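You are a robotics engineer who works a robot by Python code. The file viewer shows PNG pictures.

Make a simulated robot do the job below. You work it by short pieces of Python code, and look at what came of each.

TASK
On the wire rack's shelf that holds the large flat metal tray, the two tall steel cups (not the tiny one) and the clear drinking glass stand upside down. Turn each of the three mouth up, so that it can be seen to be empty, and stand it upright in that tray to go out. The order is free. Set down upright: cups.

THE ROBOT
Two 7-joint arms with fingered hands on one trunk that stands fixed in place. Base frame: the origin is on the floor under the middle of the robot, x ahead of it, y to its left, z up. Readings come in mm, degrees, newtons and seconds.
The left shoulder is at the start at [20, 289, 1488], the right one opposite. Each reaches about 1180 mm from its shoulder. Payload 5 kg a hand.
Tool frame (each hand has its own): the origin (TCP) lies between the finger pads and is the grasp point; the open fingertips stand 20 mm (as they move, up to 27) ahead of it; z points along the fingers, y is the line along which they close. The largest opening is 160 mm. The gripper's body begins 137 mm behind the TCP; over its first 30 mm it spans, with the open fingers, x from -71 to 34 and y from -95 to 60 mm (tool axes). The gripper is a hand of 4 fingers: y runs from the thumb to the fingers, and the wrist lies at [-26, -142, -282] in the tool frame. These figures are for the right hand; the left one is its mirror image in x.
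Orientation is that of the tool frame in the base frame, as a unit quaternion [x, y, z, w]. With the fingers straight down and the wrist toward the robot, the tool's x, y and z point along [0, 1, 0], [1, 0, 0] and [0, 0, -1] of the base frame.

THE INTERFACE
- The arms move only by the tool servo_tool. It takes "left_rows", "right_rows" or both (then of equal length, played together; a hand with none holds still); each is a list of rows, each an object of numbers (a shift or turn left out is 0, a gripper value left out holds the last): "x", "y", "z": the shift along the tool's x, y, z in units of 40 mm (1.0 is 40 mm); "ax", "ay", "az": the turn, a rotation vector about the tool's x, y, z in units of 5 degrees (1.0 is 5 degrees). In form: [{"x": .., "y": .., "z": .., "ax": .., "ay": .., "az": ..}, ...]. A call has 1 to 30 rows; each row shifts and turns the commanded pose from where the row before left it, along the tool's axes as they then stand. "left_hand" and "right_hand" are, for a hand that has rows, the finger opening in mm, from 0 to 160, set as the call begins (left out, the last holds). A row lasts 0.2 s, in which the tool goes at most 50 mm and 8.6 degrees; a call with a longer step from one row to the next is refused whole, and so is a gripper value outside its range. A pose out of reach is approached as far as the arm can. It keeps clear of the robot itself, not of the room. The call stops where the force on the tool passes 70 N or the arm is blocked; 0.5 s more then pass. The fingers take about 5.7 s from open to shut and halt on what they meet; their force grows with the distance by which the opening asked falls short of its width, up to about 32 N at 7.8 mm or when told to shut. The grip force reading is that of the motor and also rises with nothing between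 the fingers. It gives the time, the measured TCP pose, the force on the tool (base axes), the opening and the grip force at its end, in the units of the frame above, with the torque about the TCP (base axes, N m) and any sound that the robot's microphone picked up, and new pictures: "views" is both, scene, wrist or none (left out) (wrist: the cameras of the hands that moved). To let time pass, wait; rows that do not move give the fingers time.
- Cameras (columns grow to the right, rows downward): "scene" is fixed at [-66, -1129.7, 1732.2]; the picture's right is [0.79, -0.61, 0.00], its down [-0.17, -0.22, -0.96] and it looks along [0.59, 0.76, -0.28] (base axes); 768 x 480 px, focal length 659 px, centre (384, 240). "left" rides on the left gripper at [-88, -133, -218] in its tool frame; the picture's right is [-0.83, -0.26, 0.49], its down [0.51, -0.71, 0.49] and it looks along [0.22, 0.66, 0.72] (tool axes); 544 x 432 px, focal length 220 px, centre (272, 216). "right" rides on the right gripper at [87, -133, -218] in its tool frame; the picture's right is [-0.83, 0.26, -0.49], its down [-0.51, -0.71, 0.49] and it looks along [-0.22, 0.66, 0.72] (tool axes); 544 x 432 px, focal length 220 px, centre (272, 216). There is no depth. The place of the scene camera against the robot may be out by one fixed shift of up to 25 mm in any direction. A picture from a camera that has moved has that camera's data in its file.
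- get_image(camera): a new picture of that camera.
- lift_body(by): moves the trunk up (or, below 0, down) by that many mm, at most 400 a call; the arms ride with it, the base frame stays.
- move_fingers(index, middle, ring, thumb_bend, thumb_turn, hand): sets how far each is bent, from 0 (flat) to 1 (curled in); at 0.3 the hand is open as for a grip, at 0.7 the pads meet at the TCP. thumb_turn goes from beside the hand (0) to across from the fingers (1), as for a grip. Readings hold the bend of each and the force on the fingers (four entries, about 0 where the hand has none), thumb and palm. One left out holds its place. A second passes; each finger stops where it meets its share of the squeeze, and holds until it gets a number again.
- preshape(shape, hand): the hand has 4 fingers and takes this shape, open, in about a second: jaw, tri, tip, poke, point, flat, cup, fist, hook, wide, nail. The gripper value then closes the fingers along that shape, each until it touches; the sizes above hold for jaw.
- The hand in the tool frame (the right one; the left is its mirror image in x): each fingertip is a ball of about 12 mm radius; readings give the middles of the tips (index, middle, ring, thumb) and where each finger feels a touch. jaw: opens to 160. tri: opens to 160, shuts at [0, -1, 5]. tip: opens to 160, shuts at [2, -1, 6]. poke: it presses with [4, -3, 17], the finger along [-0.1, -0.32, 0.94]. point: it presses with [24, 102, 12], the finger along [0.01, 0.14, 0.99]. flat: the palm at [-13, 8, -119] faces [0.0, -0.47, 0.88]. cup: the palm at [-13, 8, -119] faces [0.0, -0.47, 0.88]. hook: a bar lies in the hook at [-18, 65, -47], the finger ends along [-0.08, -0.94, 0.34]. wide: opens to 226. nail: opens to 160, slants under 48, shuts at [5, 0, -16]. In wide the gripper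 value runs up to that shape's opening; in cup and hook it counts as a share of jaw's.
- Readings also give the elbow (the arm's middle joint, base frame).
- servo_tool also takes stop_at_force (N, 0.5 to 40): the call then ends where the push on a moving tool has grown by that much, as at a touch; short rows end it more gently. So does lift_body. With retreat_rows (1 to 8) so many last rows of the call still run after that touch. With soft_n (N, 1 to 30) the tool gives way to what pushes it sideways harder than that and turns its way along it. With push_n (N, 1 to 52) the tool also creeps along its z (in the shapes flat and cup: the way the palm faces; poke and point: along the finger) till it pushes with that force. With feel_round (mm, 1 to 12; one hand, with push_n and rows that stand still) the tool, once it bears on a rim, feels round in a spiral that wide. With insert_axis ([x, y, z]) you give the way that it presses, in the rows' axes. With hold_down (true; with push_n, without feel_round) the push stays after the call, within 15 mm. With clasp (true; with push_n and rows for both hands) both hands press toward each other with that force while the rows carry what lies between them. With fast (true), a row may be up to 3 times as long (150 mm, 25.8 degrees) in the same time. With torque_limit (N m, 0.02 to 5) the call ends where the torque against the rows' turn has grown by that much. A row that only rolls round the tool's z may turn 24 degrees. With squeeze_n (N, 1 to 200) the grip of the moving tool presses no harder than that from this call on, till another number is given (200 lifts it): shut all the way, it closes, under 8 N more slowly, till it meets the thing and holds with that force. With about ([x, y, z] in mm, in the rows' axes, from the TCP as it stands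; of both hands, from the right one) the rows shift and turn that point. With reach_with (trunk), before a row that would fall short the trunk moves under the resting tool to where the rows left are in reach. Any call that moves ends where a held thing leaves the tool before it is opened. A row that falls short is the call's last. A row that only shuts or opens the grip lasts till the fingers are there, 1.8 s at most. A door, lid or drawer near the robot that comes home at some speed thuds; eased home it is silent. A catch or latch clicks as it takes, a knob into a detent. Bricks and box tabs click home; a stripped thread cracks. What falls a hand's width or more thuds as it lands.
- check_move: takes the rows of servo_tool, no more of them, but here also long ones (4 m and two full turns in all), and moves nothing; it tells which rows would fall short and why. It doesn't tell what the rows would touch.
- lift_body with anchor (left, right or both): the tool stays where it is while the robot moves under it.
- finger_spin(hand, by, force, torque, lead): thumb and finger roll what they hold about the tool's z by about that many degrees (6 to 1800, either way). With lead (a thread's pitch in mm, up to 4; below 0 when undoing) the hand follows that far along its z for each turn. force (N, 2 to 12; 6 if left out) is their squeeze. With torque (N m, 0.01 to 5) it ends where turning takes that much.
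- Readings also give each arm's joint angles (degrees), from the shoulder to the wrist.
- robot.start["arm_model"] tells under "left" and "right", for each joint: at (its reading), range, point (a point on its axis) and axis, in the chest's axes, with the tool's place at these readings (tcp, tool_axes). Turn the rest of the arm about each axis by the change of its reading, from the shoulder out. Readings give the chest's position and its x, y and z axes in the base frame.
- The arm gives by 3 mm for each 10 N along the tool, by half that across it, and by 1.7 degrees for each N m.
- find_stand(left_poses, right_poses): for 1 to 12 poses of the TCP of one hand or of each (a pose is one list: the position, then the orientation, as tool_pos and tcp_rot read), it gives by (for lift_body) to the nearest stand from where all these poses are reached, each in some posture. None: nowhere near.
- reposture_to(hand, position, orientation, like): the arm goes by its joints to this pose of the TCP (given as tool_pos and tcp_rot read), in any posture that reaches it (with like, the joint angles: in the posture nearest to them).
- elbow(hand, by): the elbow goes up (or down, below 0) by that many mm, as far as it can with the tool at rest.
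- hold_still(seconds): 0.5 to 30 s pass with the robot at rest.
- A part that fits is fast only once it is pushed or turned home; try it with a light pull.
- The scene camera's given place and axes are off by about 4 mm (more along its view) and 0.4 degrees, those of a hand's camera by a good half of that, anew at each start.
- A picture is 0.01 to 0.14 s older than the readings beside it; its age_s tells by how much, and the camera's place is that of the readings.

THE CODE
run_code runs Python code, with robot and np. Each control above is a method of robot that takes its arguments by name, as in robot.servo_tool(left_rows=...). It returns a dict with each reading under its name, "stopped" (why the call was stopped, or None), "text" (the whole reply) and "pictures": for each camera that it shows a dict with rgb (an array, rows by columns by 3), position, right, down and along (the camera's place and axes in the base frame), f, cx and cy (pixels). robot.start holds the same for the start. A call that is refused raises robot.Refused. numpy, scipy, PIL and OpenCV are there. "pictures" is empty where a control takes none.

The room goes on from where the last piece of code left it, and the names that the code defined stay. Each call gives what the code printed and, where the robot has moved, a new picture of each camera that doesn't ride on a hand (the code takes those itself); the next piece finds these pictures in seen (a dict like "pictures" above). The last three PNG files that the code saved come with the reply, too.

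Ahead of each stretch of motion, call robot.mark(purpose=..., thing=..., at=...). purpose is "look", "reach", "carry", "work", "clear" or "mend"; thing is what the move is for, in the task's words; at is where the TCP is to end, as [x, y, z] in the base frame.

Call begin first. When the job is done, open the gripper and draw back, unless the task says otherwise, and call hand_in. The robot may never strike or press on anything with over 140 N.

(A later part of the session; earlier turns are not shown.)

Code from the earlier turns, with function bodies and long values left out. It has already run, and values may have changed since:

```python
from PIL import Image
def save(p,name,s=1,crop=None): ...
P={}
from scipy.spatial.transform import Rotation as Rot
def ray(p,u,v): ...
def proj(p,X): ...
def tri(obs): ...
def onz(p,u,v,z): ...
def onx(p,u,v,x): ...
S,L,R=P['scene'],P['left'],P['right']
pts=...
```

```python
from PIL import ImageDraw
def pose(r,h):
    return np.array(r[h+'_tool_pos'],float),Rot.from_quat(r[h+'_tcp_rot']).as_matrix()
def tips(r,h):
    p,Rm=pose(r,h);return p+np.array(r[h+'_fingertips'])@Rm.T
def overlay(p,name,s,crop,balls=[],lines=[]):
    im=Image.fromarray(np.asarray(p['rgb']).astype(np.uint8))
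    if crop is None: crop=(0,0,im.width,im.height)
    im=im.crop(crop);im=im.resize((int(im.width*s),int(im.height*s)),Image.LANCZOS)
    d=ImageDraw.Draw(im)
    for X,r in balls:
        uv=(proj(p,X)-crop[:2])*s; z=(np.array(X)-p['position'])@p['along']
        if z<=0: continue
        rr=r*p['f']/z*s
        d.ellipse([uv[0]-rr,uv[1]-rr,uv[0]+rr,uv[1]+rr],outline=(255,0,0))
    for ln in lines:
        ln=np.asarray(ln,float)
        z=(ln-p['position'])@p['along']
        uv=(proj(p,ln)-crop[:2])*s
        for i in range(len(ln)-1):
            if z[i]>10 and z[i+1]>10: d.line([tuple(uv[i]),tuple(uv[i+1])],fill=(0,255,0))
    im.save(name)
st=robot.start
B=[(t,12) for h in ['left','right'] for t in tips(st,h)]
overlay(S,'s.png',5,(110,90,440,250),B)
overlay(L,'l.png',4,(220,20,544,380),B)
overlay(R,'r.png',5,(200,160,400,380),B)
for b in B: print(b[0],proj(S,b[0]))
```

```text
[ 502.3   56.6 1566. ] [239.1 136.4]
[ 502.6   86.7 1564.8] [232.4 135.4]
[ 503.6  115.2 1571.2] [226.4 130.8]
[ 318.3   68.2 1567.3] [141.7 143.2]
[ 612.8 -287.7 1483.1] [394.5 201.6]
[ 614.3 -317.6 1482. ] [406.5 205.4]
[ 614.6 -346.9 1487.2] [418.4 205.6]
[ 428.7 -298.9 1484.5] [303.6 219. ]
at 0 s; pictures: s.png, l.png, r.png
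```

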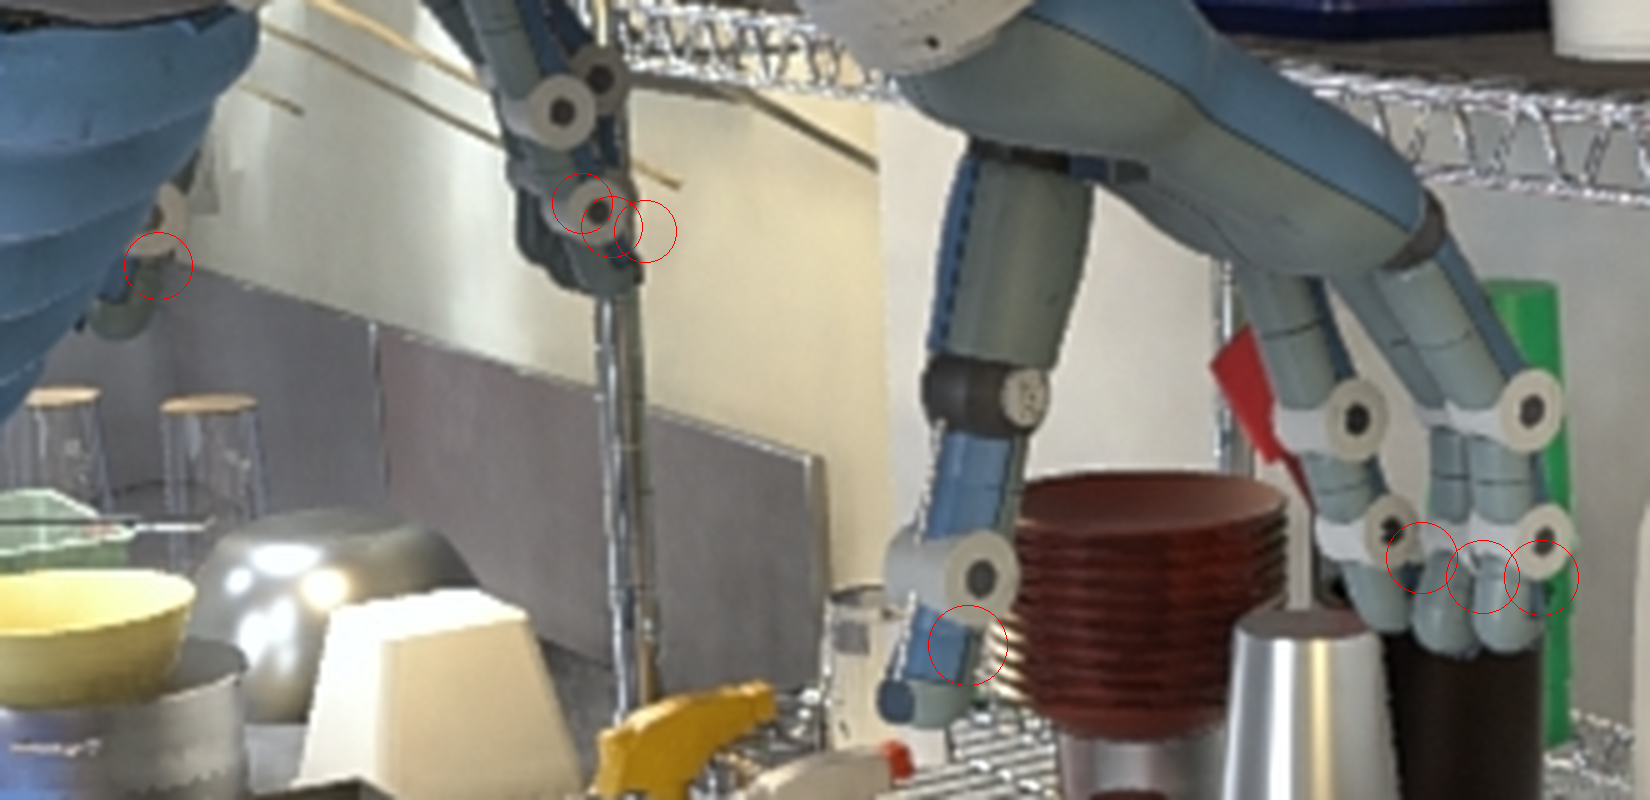

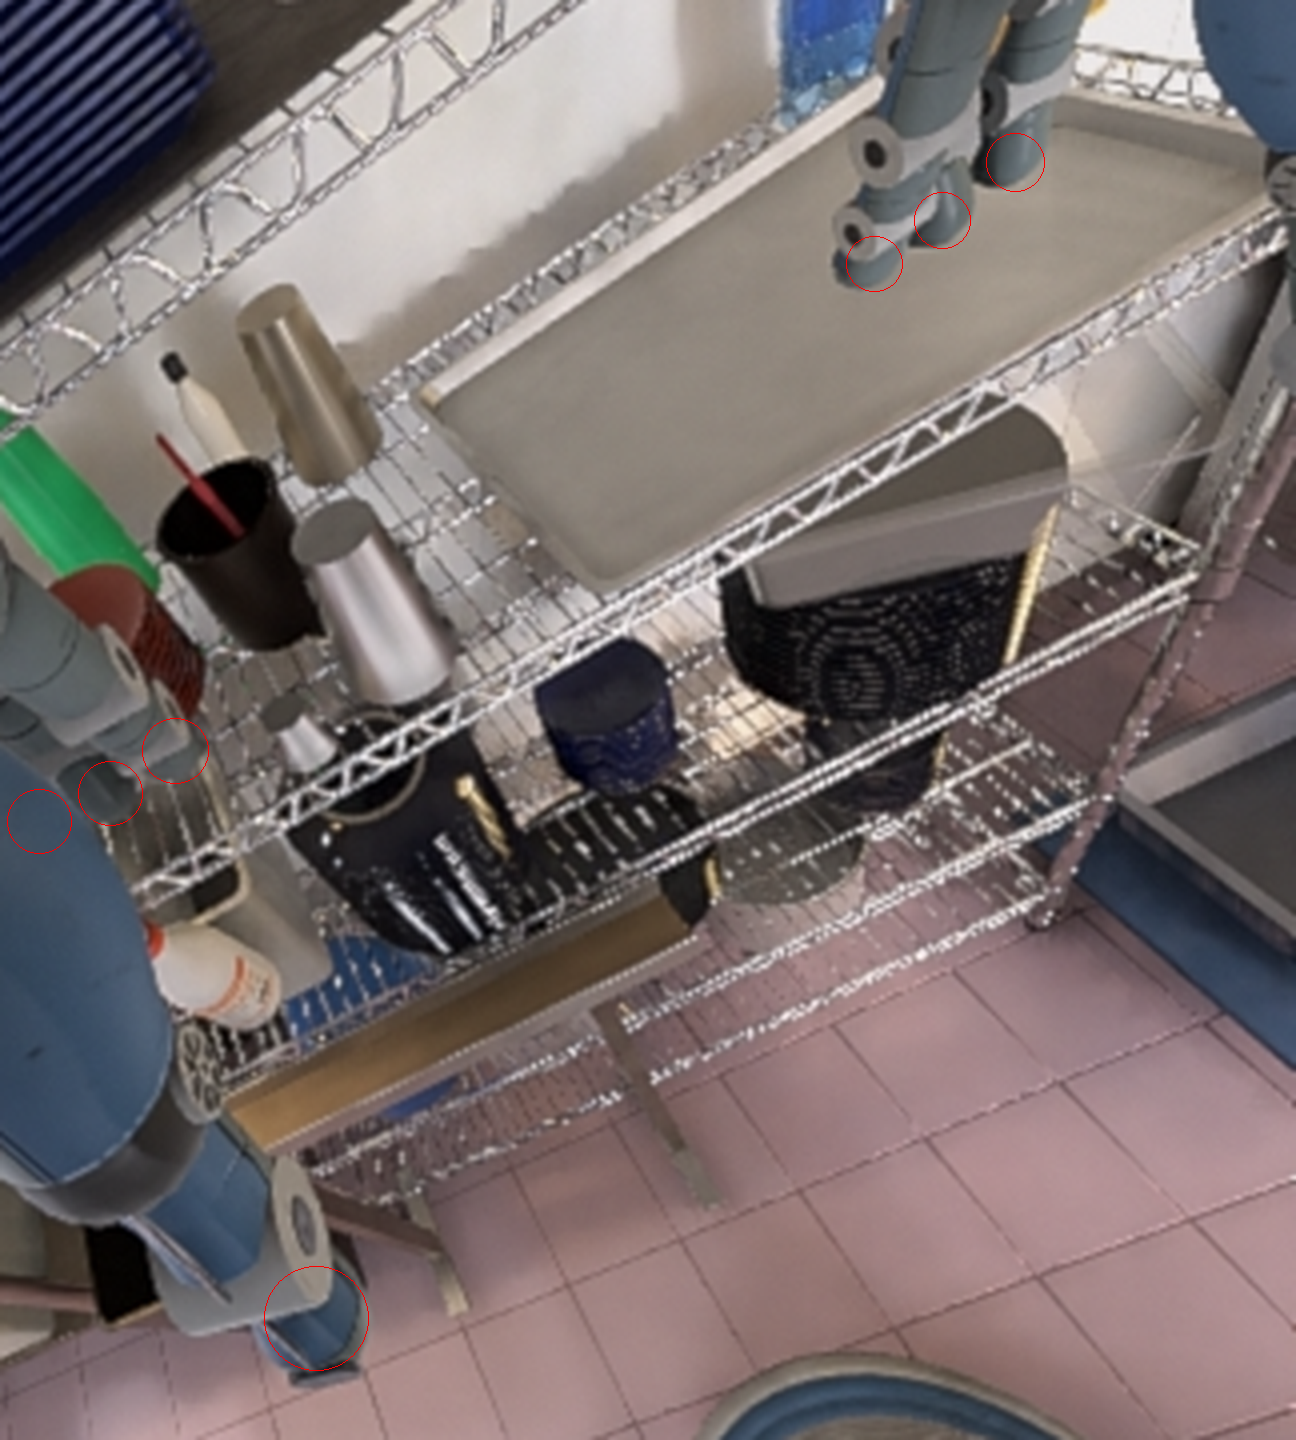

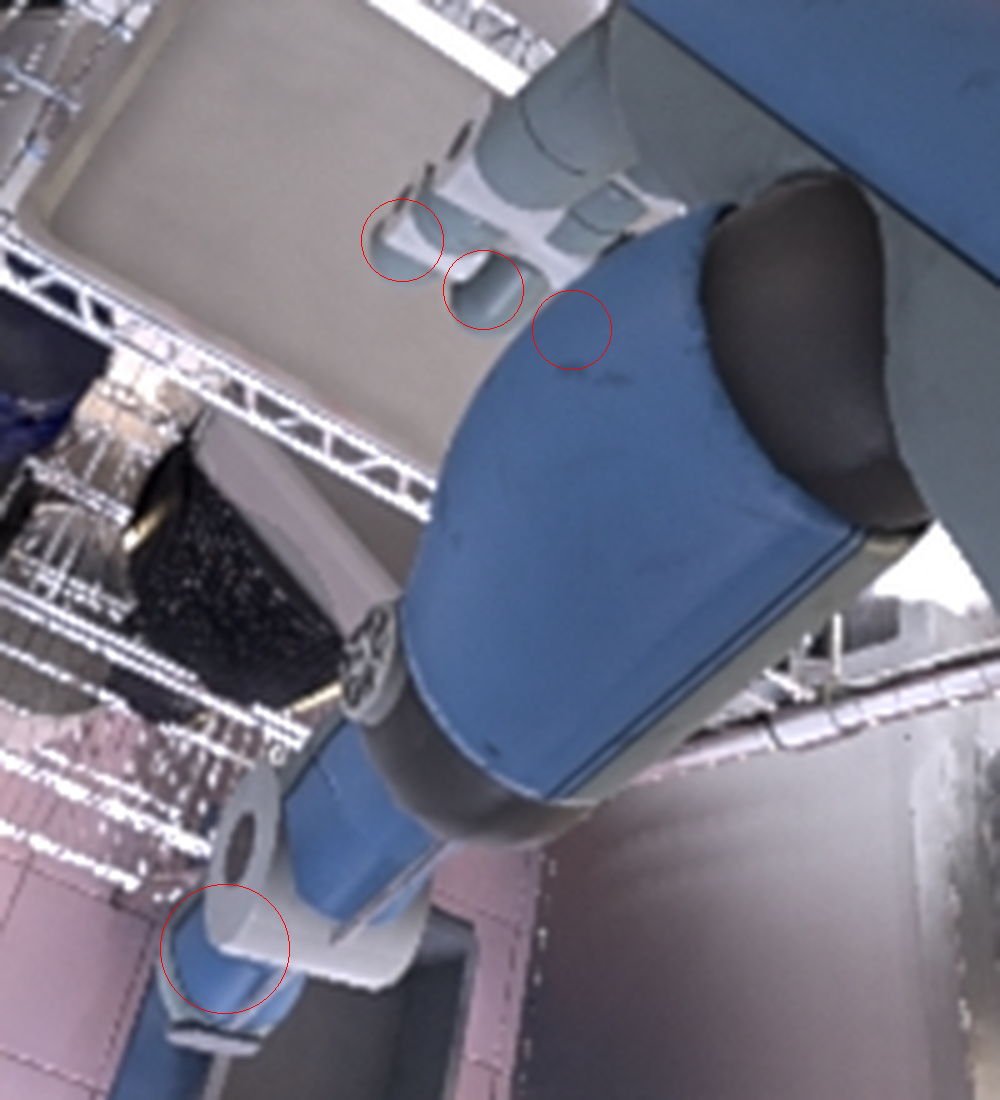

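```python
from scipy.optimize import least_squares
def adj(p,dt,dr):
    q=dict(p);M=Rot.from_rotvec(np.radians(dr)).as_matrix()
    q['position']=np.array(p['position'])+dt
    for k in ['right','down','along']: q[k]=M@np.array(p[k])
    return q
tr=tips(st,'right');tl=tips(st,'left')
known=[(0,tr[0],110+1385/5,90+598/5),(0,tr[1],110+1446/5,90+622/5),(0,tr[2],110+1507/5,90+620/5),(0,tr[3],110+928/5,90+690/5),(0,tl[3],110+122/5,90+308/5),(0,tl[0],110+610/5,90+266/5),
(1,tr[0],220+871/4,20+262/4),(1,tr[1],220+940/4,20+219/4),(1,tr[2],220+1013/4,20+160/4),
(2,tr[0],200+404/5,160+242/5),(2,tr[1],200+484/5,160+293/5),(1,tl[0],220+175/4,20+750/4),(1,tl[1],220+110/4,20+792/4)]
free={'Atop':[(0,220+905/6,140+447/6),(1,190+793/7,130+160/7),(2,130+263/6,30+504/6)],
'Btop':[(0,380+404/4,140+212/4),(1,240+235/5,20+385/5),(2,130+714/6,30+300/6)],
'bottle':[(0,380+258/4,140+160/4),(1,240+118/5,20+460/5),(2,130+526/6,30+138/6)],
'tiny':[(0,220+693/6,140+658/6),(1,190+703/7,130+477/7),(2,697/6,773/6)],
'trayFLbot':[(0,380+462/4,140+510/4),(1,240+444/5,20+508/5),(2,130+725/6,30+697/6)],
}
cams0=[S,L,R]
def cams(x): return [adj(cams0[i],x[6*i:6*i+3],x[6*i+3:6*i+6]) for i in range(3)]
def res(x):
    C=cams(x);r=[]
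    for c,X,u,v in known: r+=list((proj(C[c],X)-[u,v])/0.7)
    for i,(k,o) in enumerate(free.items()):
        for c,u,v in o: r+=list((proj(C[c],x[18+3*i:21+3*i])-[u,v])/0.4)
    r+=list(x[0:3]/15)+list(x[3:6]/0.3)+list(x[6:9]/2)+list(x[9:12]/0.2)+list(x[12:15]/2)+list(x[15:18]/0.2)
    return r
x0=np.r_[np.zeros(18),np.concatenate([tri([(cams0[c],u,v) for c,u,v in o])[0] for o in free.values()])]
sol=least_squares(res,x0);x=sol.x
print(np.round(x[:18].reshape(3,6),2).tolist());print(dict(zip(free,x[18:].reshape(-1,3))));print(np.round(sol.fun,1))
Sc,Lc,Rc=cams(x);SADJ=x[:6].copy()
def fixS(p): return adj(p,SADJ[:3],SADJ[3:])
def circ(c,r,z): 
    a=np.linspace(0,2*np.pi,40);return np.c_[c[0]+r*np.cos(a),c[1]+r*np.sin(a),np.full(40,z)]
X=x[18:].reshape(-1,3)
zs=1252
lines=[circ(X[0],29,X[0][2]),circ(X[0],44,zs),circ(X[1],30,X[1][2]),circ(X[1],45,zs),circ(X[3],17,X[3][2]),circ(X[3],24,zs)]
overlay(Sc,'s.png',6,(310,160,520,300),[],lines)
overlay(Rc,'r.png',6,(90,50,290,200),[],lines)
overlay(Lc,'l.png',7,(250,80,370,220),[],lines)
```

```text
[[9.92, -1.41, 13.95, 0.03, 0.14, -0.21], [-0.33, 0.71, -0.54, -0.05, 0.06, -0.14], [-0.7, -0.01, 0.93, 0.19, -0.11, 0.16]]
{'Atop': array([ 760.9,  -44.5, 1403.4]), 'Btop': array([1036.2, -100.5, 1422.1]), 'bottle': array([1006.3,   -9.9, 1442.5]), 'tiny': array([ 735. ,   53.3, 1307.1]), 'trayFLbot': array([ 995.6, -191.7, 1273.4])}
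[ 0.4  0.1  0.1 -1.2 -0.6 -0.2  0.2  0.6 -0.4 -0.3  0.2  0.5  0.3  0.1 -0.3 -0.  -0.4  0.4  0.1  0.8  0.4  0.3 -0.3 -0.2 -0.3 -0.1 -0.2  0.2  0.3  0.4  0.4
 -0.5 -0.2  0.1 -0.5 -0.1  0.3  0.3  0.1 -0.3 -0.2 -0.2 -0.3  0.4  0.6 -0.4  0.4  0.6 -0.2  0.  -0.2  0.8  1.2 -0.9 -0.8 -1.5  0.7 -0.1  0.9  0.1  0.5 -0.7
 -0.2  0.4 -0.3 -0.2  0.3 -0.7 -0.3 -0.   0.5  0.9 -0.5  0.8]
at 0 s; pictures: s.png, r.png, l.png
```

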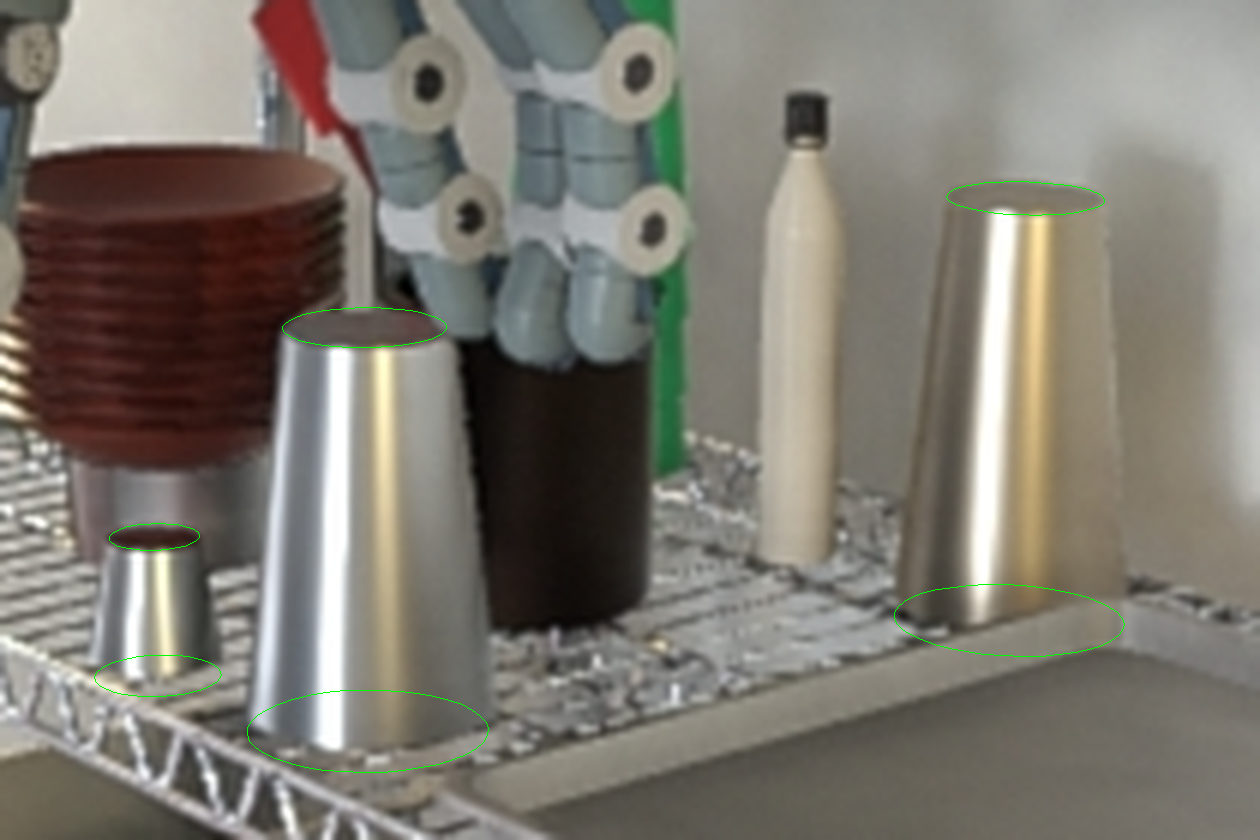

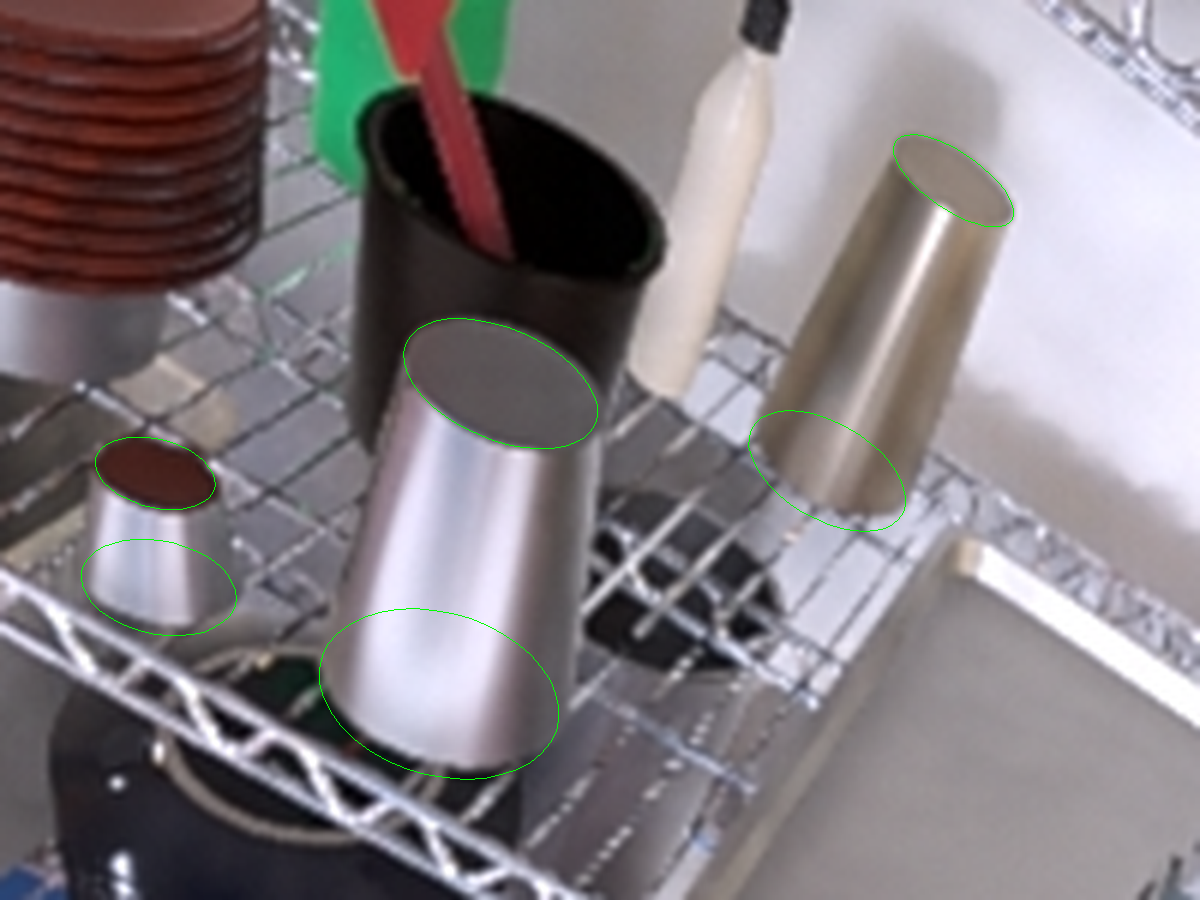

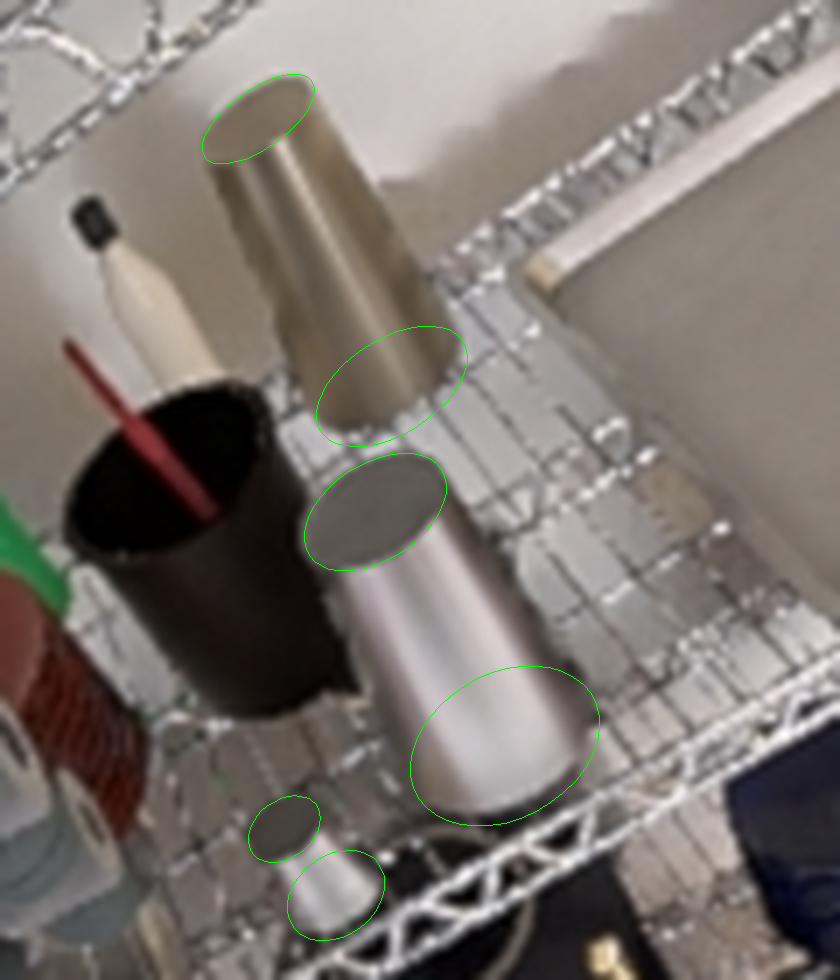

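```python
zs=1260
def plane(p,a,b):
    o,d1=ray(p,*a);_,d2=ray(p,*b);n=np.cross(d1,d2);n/=np.linalg.norm(n);return n,n@o
def line_from(pl):
    N=np.array([n for n,c in pl]);c=np.array([c for n,c in pl])
    out=[]
    for y in [-700,-300,0,400]:
        s=np.linalg.lstsq(N[:,[0,2]],c-N[:,1]*y,rcond=None)[0];out.append([s[0],y,s[1]])
    return np.array(out)
# upper shelf lower front wire
pl=[plane(Sc,(380+500/4,140+3/4),(380+1030/4,140+68/4)),plane(Lc,(240+0/5,20+470/5),(240+625/5,20+0/5)),plane(Rc,(130+640/6,30+0),(130+1200/6,30+432/6))]
print('upper low wire',line_from(pl))
# shelf front top wire
pl=[plane(Sc,(380+0/4,140+632/4),(380+900/4,140+1055/4)),plane(Lc,(240+250/5,20+1000/5),(240+1480/5,20+268/5)),plane(Rc,(60/6,600/6),(200+430/5,160+490/5))]
print('front top wire',line_from(pl))
print('front',onz(Sc,380,140+632/4,zs),onz(Sc,380+900/4,140+1055/4,zs),onz(Rc,10,100,zs))
print('back',onz(Sc,380+480/4,140+468/4,zs),onz(Sc,380+1440/4,140+765/4,zs),onz(Rc,130+480/6,30+425/6,zs),onz(Rc,130+1080/6,30+840/6,zs))
for z in [1285,1290]:
  print('tray rim',z,[onz(Sc,380+u/4,140+v/4,z) for u,v in [(5,603),(462,480),(1235,722),(780,950)]],[onz(Rc,130+u/6,30+v/6,z) for u,v in [(715,650),(440,1050)]],[onz(Lc,240+u/5,20+v/5,z) for u,v in [(415,490),(650,740)]])
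print('tray floor',[onz(Sc,380+u/4,140+v/4,1263) for u,v in [(462,510),(1190,745)]],onz(Rc,130+725/6,30+697/6,1263),onz(Rc,130+480/6,30+1060/6,1263))
print('post FR',onz(Sc,380+980/4,140+1100/4,zs),'post BR',onz(Sc,380+1510/4,140+790/4,zs))
print('black pot',tri([(Lc,190+590/7,130+120/7),(Rc,130+272/6,30+305/6)]), onz(Sc,310+545/6,160+600/6,zs))
print('spat tip',tri([(Lc,250+68/7,80+343/7),(Rc,938/6,128/6),(Sc,220+838/6,140+92/6)]))
print('spat tip',tri([(Lc,250+68/7,80+343/7),(Rc,938/6,128/6)]))
print('bowls',tri([(Sc,220+705/6,140+302/6),(Rc,520/6,185/6)]))
print('glass',onz(Sc,220+405/6,140+612/6,zs),onz(Sc,220+478/6,140+612/6,zs),onz(Rc,145/6,420/6,zs),onz(Rc,80/6,450/6,zs))
print('nozzle',tri([(Sc,220+418/6,140+610/6),(Rc,85/6,480/6)]))
print('collar',tri([(Sc,220+310/6,140+780/6),(Rc,15/6,700/6)]))
# top view
def topview(p,z,name=None):
    import cv2
    xs=np.arange(1200,500,-1.0);ys=np.arange(650,-900,-1.0)
    Y,Xx=np.meshgrid(ys,xs);uv=proj(p,np.stack([Xx,Y,np.full_like(Y,z)],-1)).astype(np.float32)-0.5
    im=cv2.remap(np.asarray(p['rgb']).astype(np.uint8),uv[...,0],uv[...,1],cv2.INTER_CUBIC)
    im=Image.fromarray(im);d=ImageDraw.Draw(im)
    for xx in range(500,1201,100): d.line([(0,1200-xx),(1550,1200-xx)],fill=(0,255,0));d.text((0,1200-xx),str(xx),fill=(255,0,0))
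    for yy in range(-900,651,100): d.line([(650-yy,0),(650-yy,700)],fill=(0,255,0));d.text((650-yy,0),str(yy),fill=(255,0,0))
    im.save(name)
topview(Sc,zs,'s.png');topview(Lc,zs,'l.png');topview(Rc,zs,'r.png')
```

```text
upper low wire [[ 686.1 -700.  1616. ]
 [ 712.2 -300.  1605.5]
 [ 731.7    0.  1597.7]
 [ 757.8  400.  1587.3]]
front top wire [[ 693.  -700.  1267.1]
 [ 694.4 -300.  1266.3]
 [ 695.5    0.  1265.8]
 [ 697.   400.  1265. ]]
front [ 703.4 -149.7 1260. ] [ 702.1 -670.8 1260. ] [ 699.3  238.7 1260. ]
back [1094.  -116.6 1260. ] [1104.4 -674.1 1260. ] [1097.9   -0.  1260. ] [1095.1 -422.3 1260. ]
tray rim 1285 [array([ 690.2, -171. , 1285. ]), array([1010.5, -177.5, 1285. ]), array([1021.1, -621. , 1285. ]), array([ 692.7, -624.6, 1285. ])] [array([1007.6, -176.5, 1285. ]), array([ 692.3, -176.5, 1285. ])] [array([1017.5, -180.2, 1285. ]), array([ 696.7, -176.4, 1285. ])]
tray rim 1290 [array([ 682.1, -181.4, 1290. ]), array([ 998.9, -187.8, 1290. ]), array([1009.5, -626.5, 1290. ]), array([ 684.5, -630.1, 1290. ])] [array([1000.3, -176.9, 1290. ]), array([ 688.7, -177. , 1290. ])] [array([1010.2, -178.6, 1290. ]), array([ 692.6, -174.8, 1290. ])]
tray floor [array([1020.5, -169.6, 1263. ]), array([1031.8, -597.4, 1263. ])] [1008.4 -193.  1263. ] [ 713.6 -189.6 1263. ]
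post FR [ 697.7 -705.3 1260. ] post BR [1101.4 -705.1 1260. ]
black pot (array([ 873.9,   17.2, 1394. ]), [array([0.1, 0.3]), array([ 0.2, -0.4])]) [ 893.    13.9 1260. ]
spat tip (array([ 779. ,   16.5, 1521.7]), [array([0. , 0.2]), array([-0.3,  0.7]), array([ 0.3, -0.6])])
spat tip (array([ 779.1,   16.3, 1522.4]), [array([-0.1, -0.1]), array([-0.1,  0.2])])
bowls (array([ 817.7,  165.5, 1412.2]), [array([-0.5,  0.4]), array([ 0.7, -0.5])])
glass [ 758.8  312.7 1260. ] [ 783.5  293.  1260. ] [ 785.7  293.1 1260. ] [ 758.2  288.6 1260. ]
nozzle (array([ 733.2,  256.9, 1278.5]), [array([-0.1,  0.1]), array([ 0.1, -0. ])])
collar (array([ 682. ,  255.4, 1215.9]), [array([ 1.3, -0.2]), array([-2.1,  0.3])])
at 0 s; pictures: s.png, l.png, r.png
```

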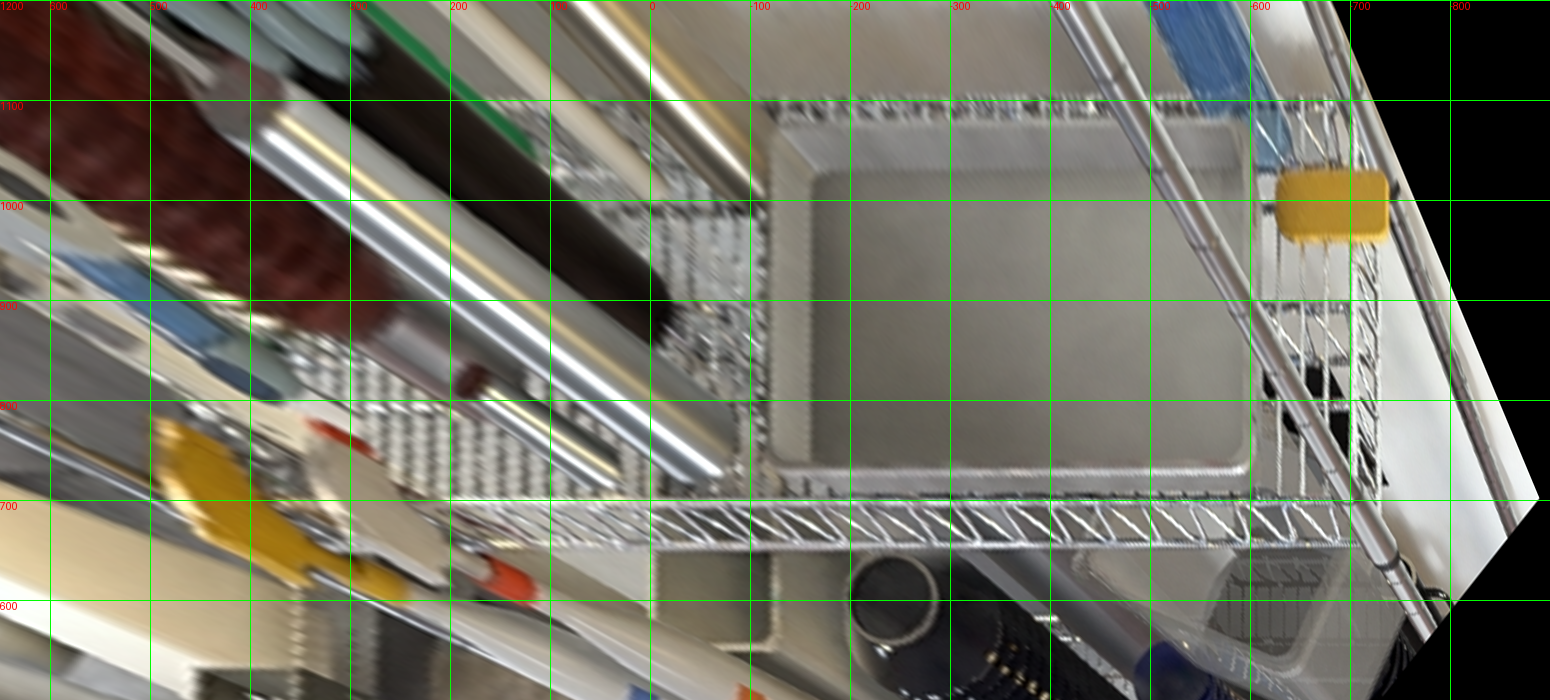

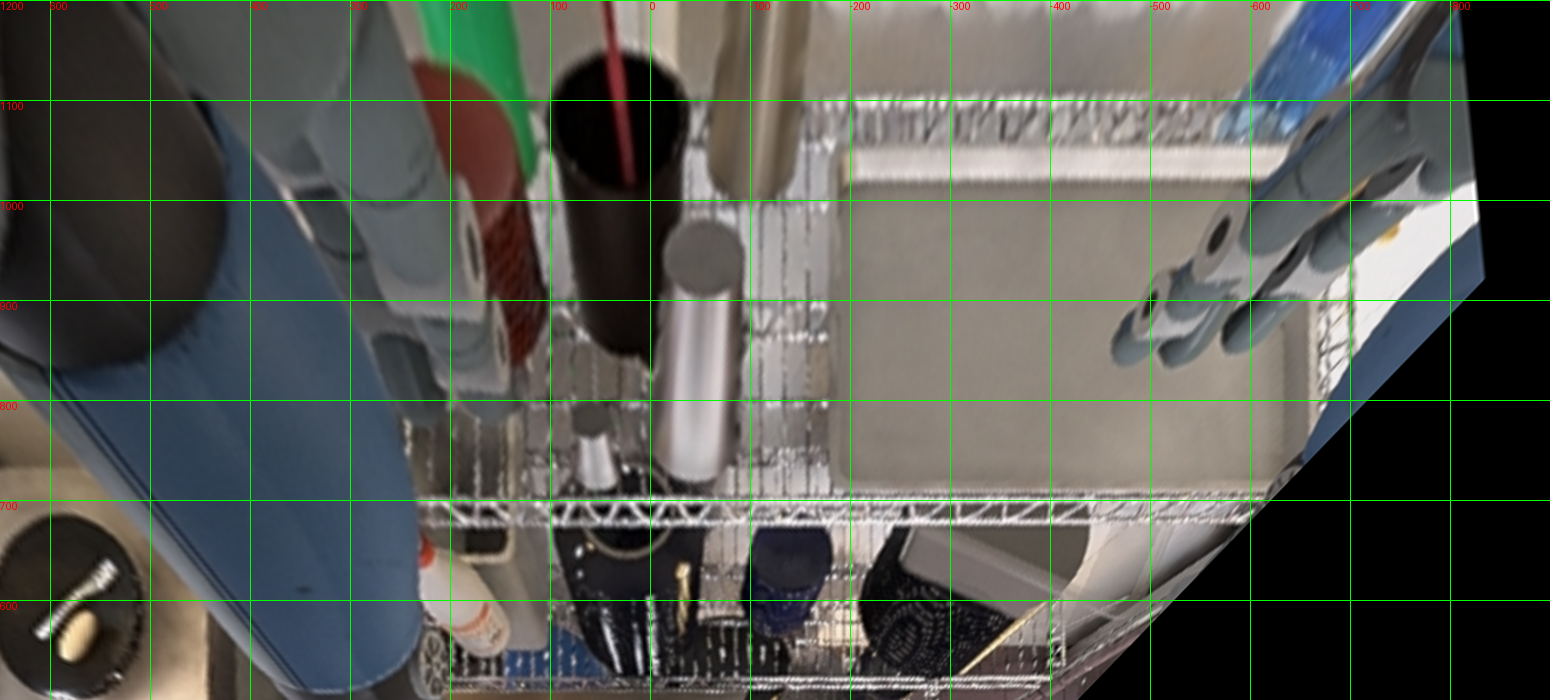

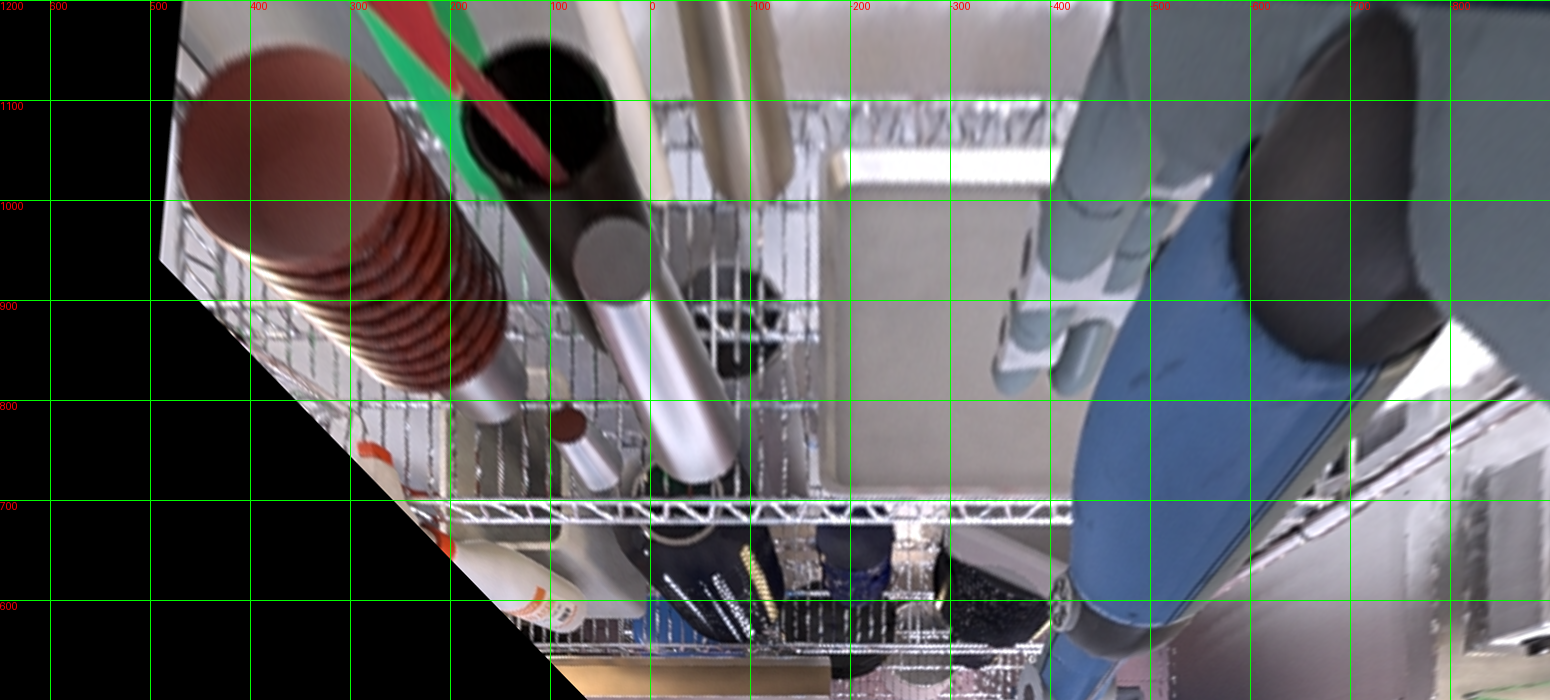

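```python
pR,RR=pose(st,'right')
def intool(p,u,v,xt,pp=pR,Rm=RR):
    o,d=ray(p,u,v);o=Rm.T@(o-pp);d=Rm.T@d;return o+d*(xt-o[0])/d[0]
def pair(a,b,w):
    # a: disc on -x side (scene), b: disc on +x side (left cam)
    best=min(((np.linalg.norm((intool(Sc,*a,xx-w)-intool(Lc,*b,xx+w))[1:]),xx) for xx in np.arange(-80,50,.5)))
    return best[0],(intool(Sc,*a,best[1]-w)+intool(Lc,*b,best[1]+w))/2
s5=lambda u,v:(110+u/5,90+v/5); l4=lambda u,v:(220+u/4,20+v/4); r5=lambda u,v:(200+u/5,160+v/5)
print('idx PIP',pair(s5(1357,418),l4(874,152),13));print('idx DIP',pair(s5(1391,532),l4(851,233),12))
print('ring PIP',pair(s5(1531,410),l4(893,45),13));print('ring DIP',pair(s5(1543,540),l4(990,102),12))
print('ring MCP',intool(Sc,*s5(1415,235),-62))
print('thumb IP',intool(Sc,*s5(982,578),-14),intool(Rc,*r5(240,848),14),'MCP',intool(Sc,*s5(1024,397),-18),intool(Rc,*r5(368,655),18),'base',intool(Sc,*s5(1030,160),0))
print('cam',proj(Sc,R['position'])*2, 'wrist',proj(Sc,pR+RR@[-26,-142,-282])*2)
print('yellow nozzle',onz(Sc,220+255/6,140+540/6,1278.5),'top',onx(Sc,220+190/6,140+530/6,705),onx(Sc,220+340/6,140+600/6,705),'back',onz(Sc,220+55/6,140+640/6,1250))
print('post FL',onx(Sc,220+100/6,140+500/6,698))
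print('glass top',onx(Sc,220+395/6,140+412/6,757))
AM=st['arm_model']
chest=np.array(st['chest position']);CA=np.array(st['chest axes']).T
def fk(h,q,chest=chest,CA=CA):
    m=AM[h];Rm=np.eye(3);t=np.zeros(3);pts=[];axs=[]
    for i in range(7):
        a=np.array(m['axis'][i]);a=a/np.linalg.norm(a);p=np.array(m['point'][i])
        pts.append(Rm@p+t);axs.append(Rm@a)
        Ri=Rot.from_rotvec(a*np.radians(q[i]-m['at'][i])).as_matrix()
        t=t+Rm@(p-Ri@p);Rm=Rm@Ri
    return chest+CA@(Rm@np.array(m['tcp'])+t),CA@Rm@np.array(m['tool_axes']).T,chest+np.array(pts)@CA.T,np.array(axs)@CA.T
for h in ['left','right']:
    o=fk(h,st[h+'_joint angles']);print(o[0],st[h+'_tool_pos'],o[2][3],st[h+'_elbow'])
save(S,'s.png',5,(180,0,440,250))
```

```text
idx PIP (np.float64(1.5445507415842), array([ 15.5,  72.1, -59.2]))
idx DIP (np.float64(0.4795913656138981), array([ 13.5,  85.4, -20.3]))
ring PIP (np.float64(0.8420378777085618), array([-23. , 113.6, -63.7]))
ring DIP (np.float64(0.9899899330524596), array([-50.5,  96.7, -27.8]))
ring MCP [ -62.    44.3 -128.2]
thumb IP [-14.  -81.4 -32.7] [ 14.  -83.5 -25.2] MCP [-18.  -67.2 -85.7] [ 18.  -60.4 -64.8] base [   0.   -51.2 -151.8]
cam [472.5 150.5] wrist [529.3  55.9]
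yellow nozzle [ 732.7  397.1 1278.5] top [ 705.   404.1 1286.3] [ 705.   271.  1284.8] back [ 636.   399.5 1250. ]
post FL [ 698.   477.9 1285.8]
glass top [ 757.   310.2 1349.6]
[ 402.4   70.4 1573.7] [410.9, 67.7, 1571.0] [ 188.5  505.  1842.9] [190.0, 507.2, 1844.3]
[ 513.2 -296.8 1492.8] [521.8, -298.6, 1487.8] [  93.4 -632.1 1768.1] [94.8, -632.2, 1770.4]
at 0 s; pictures: s.png
```

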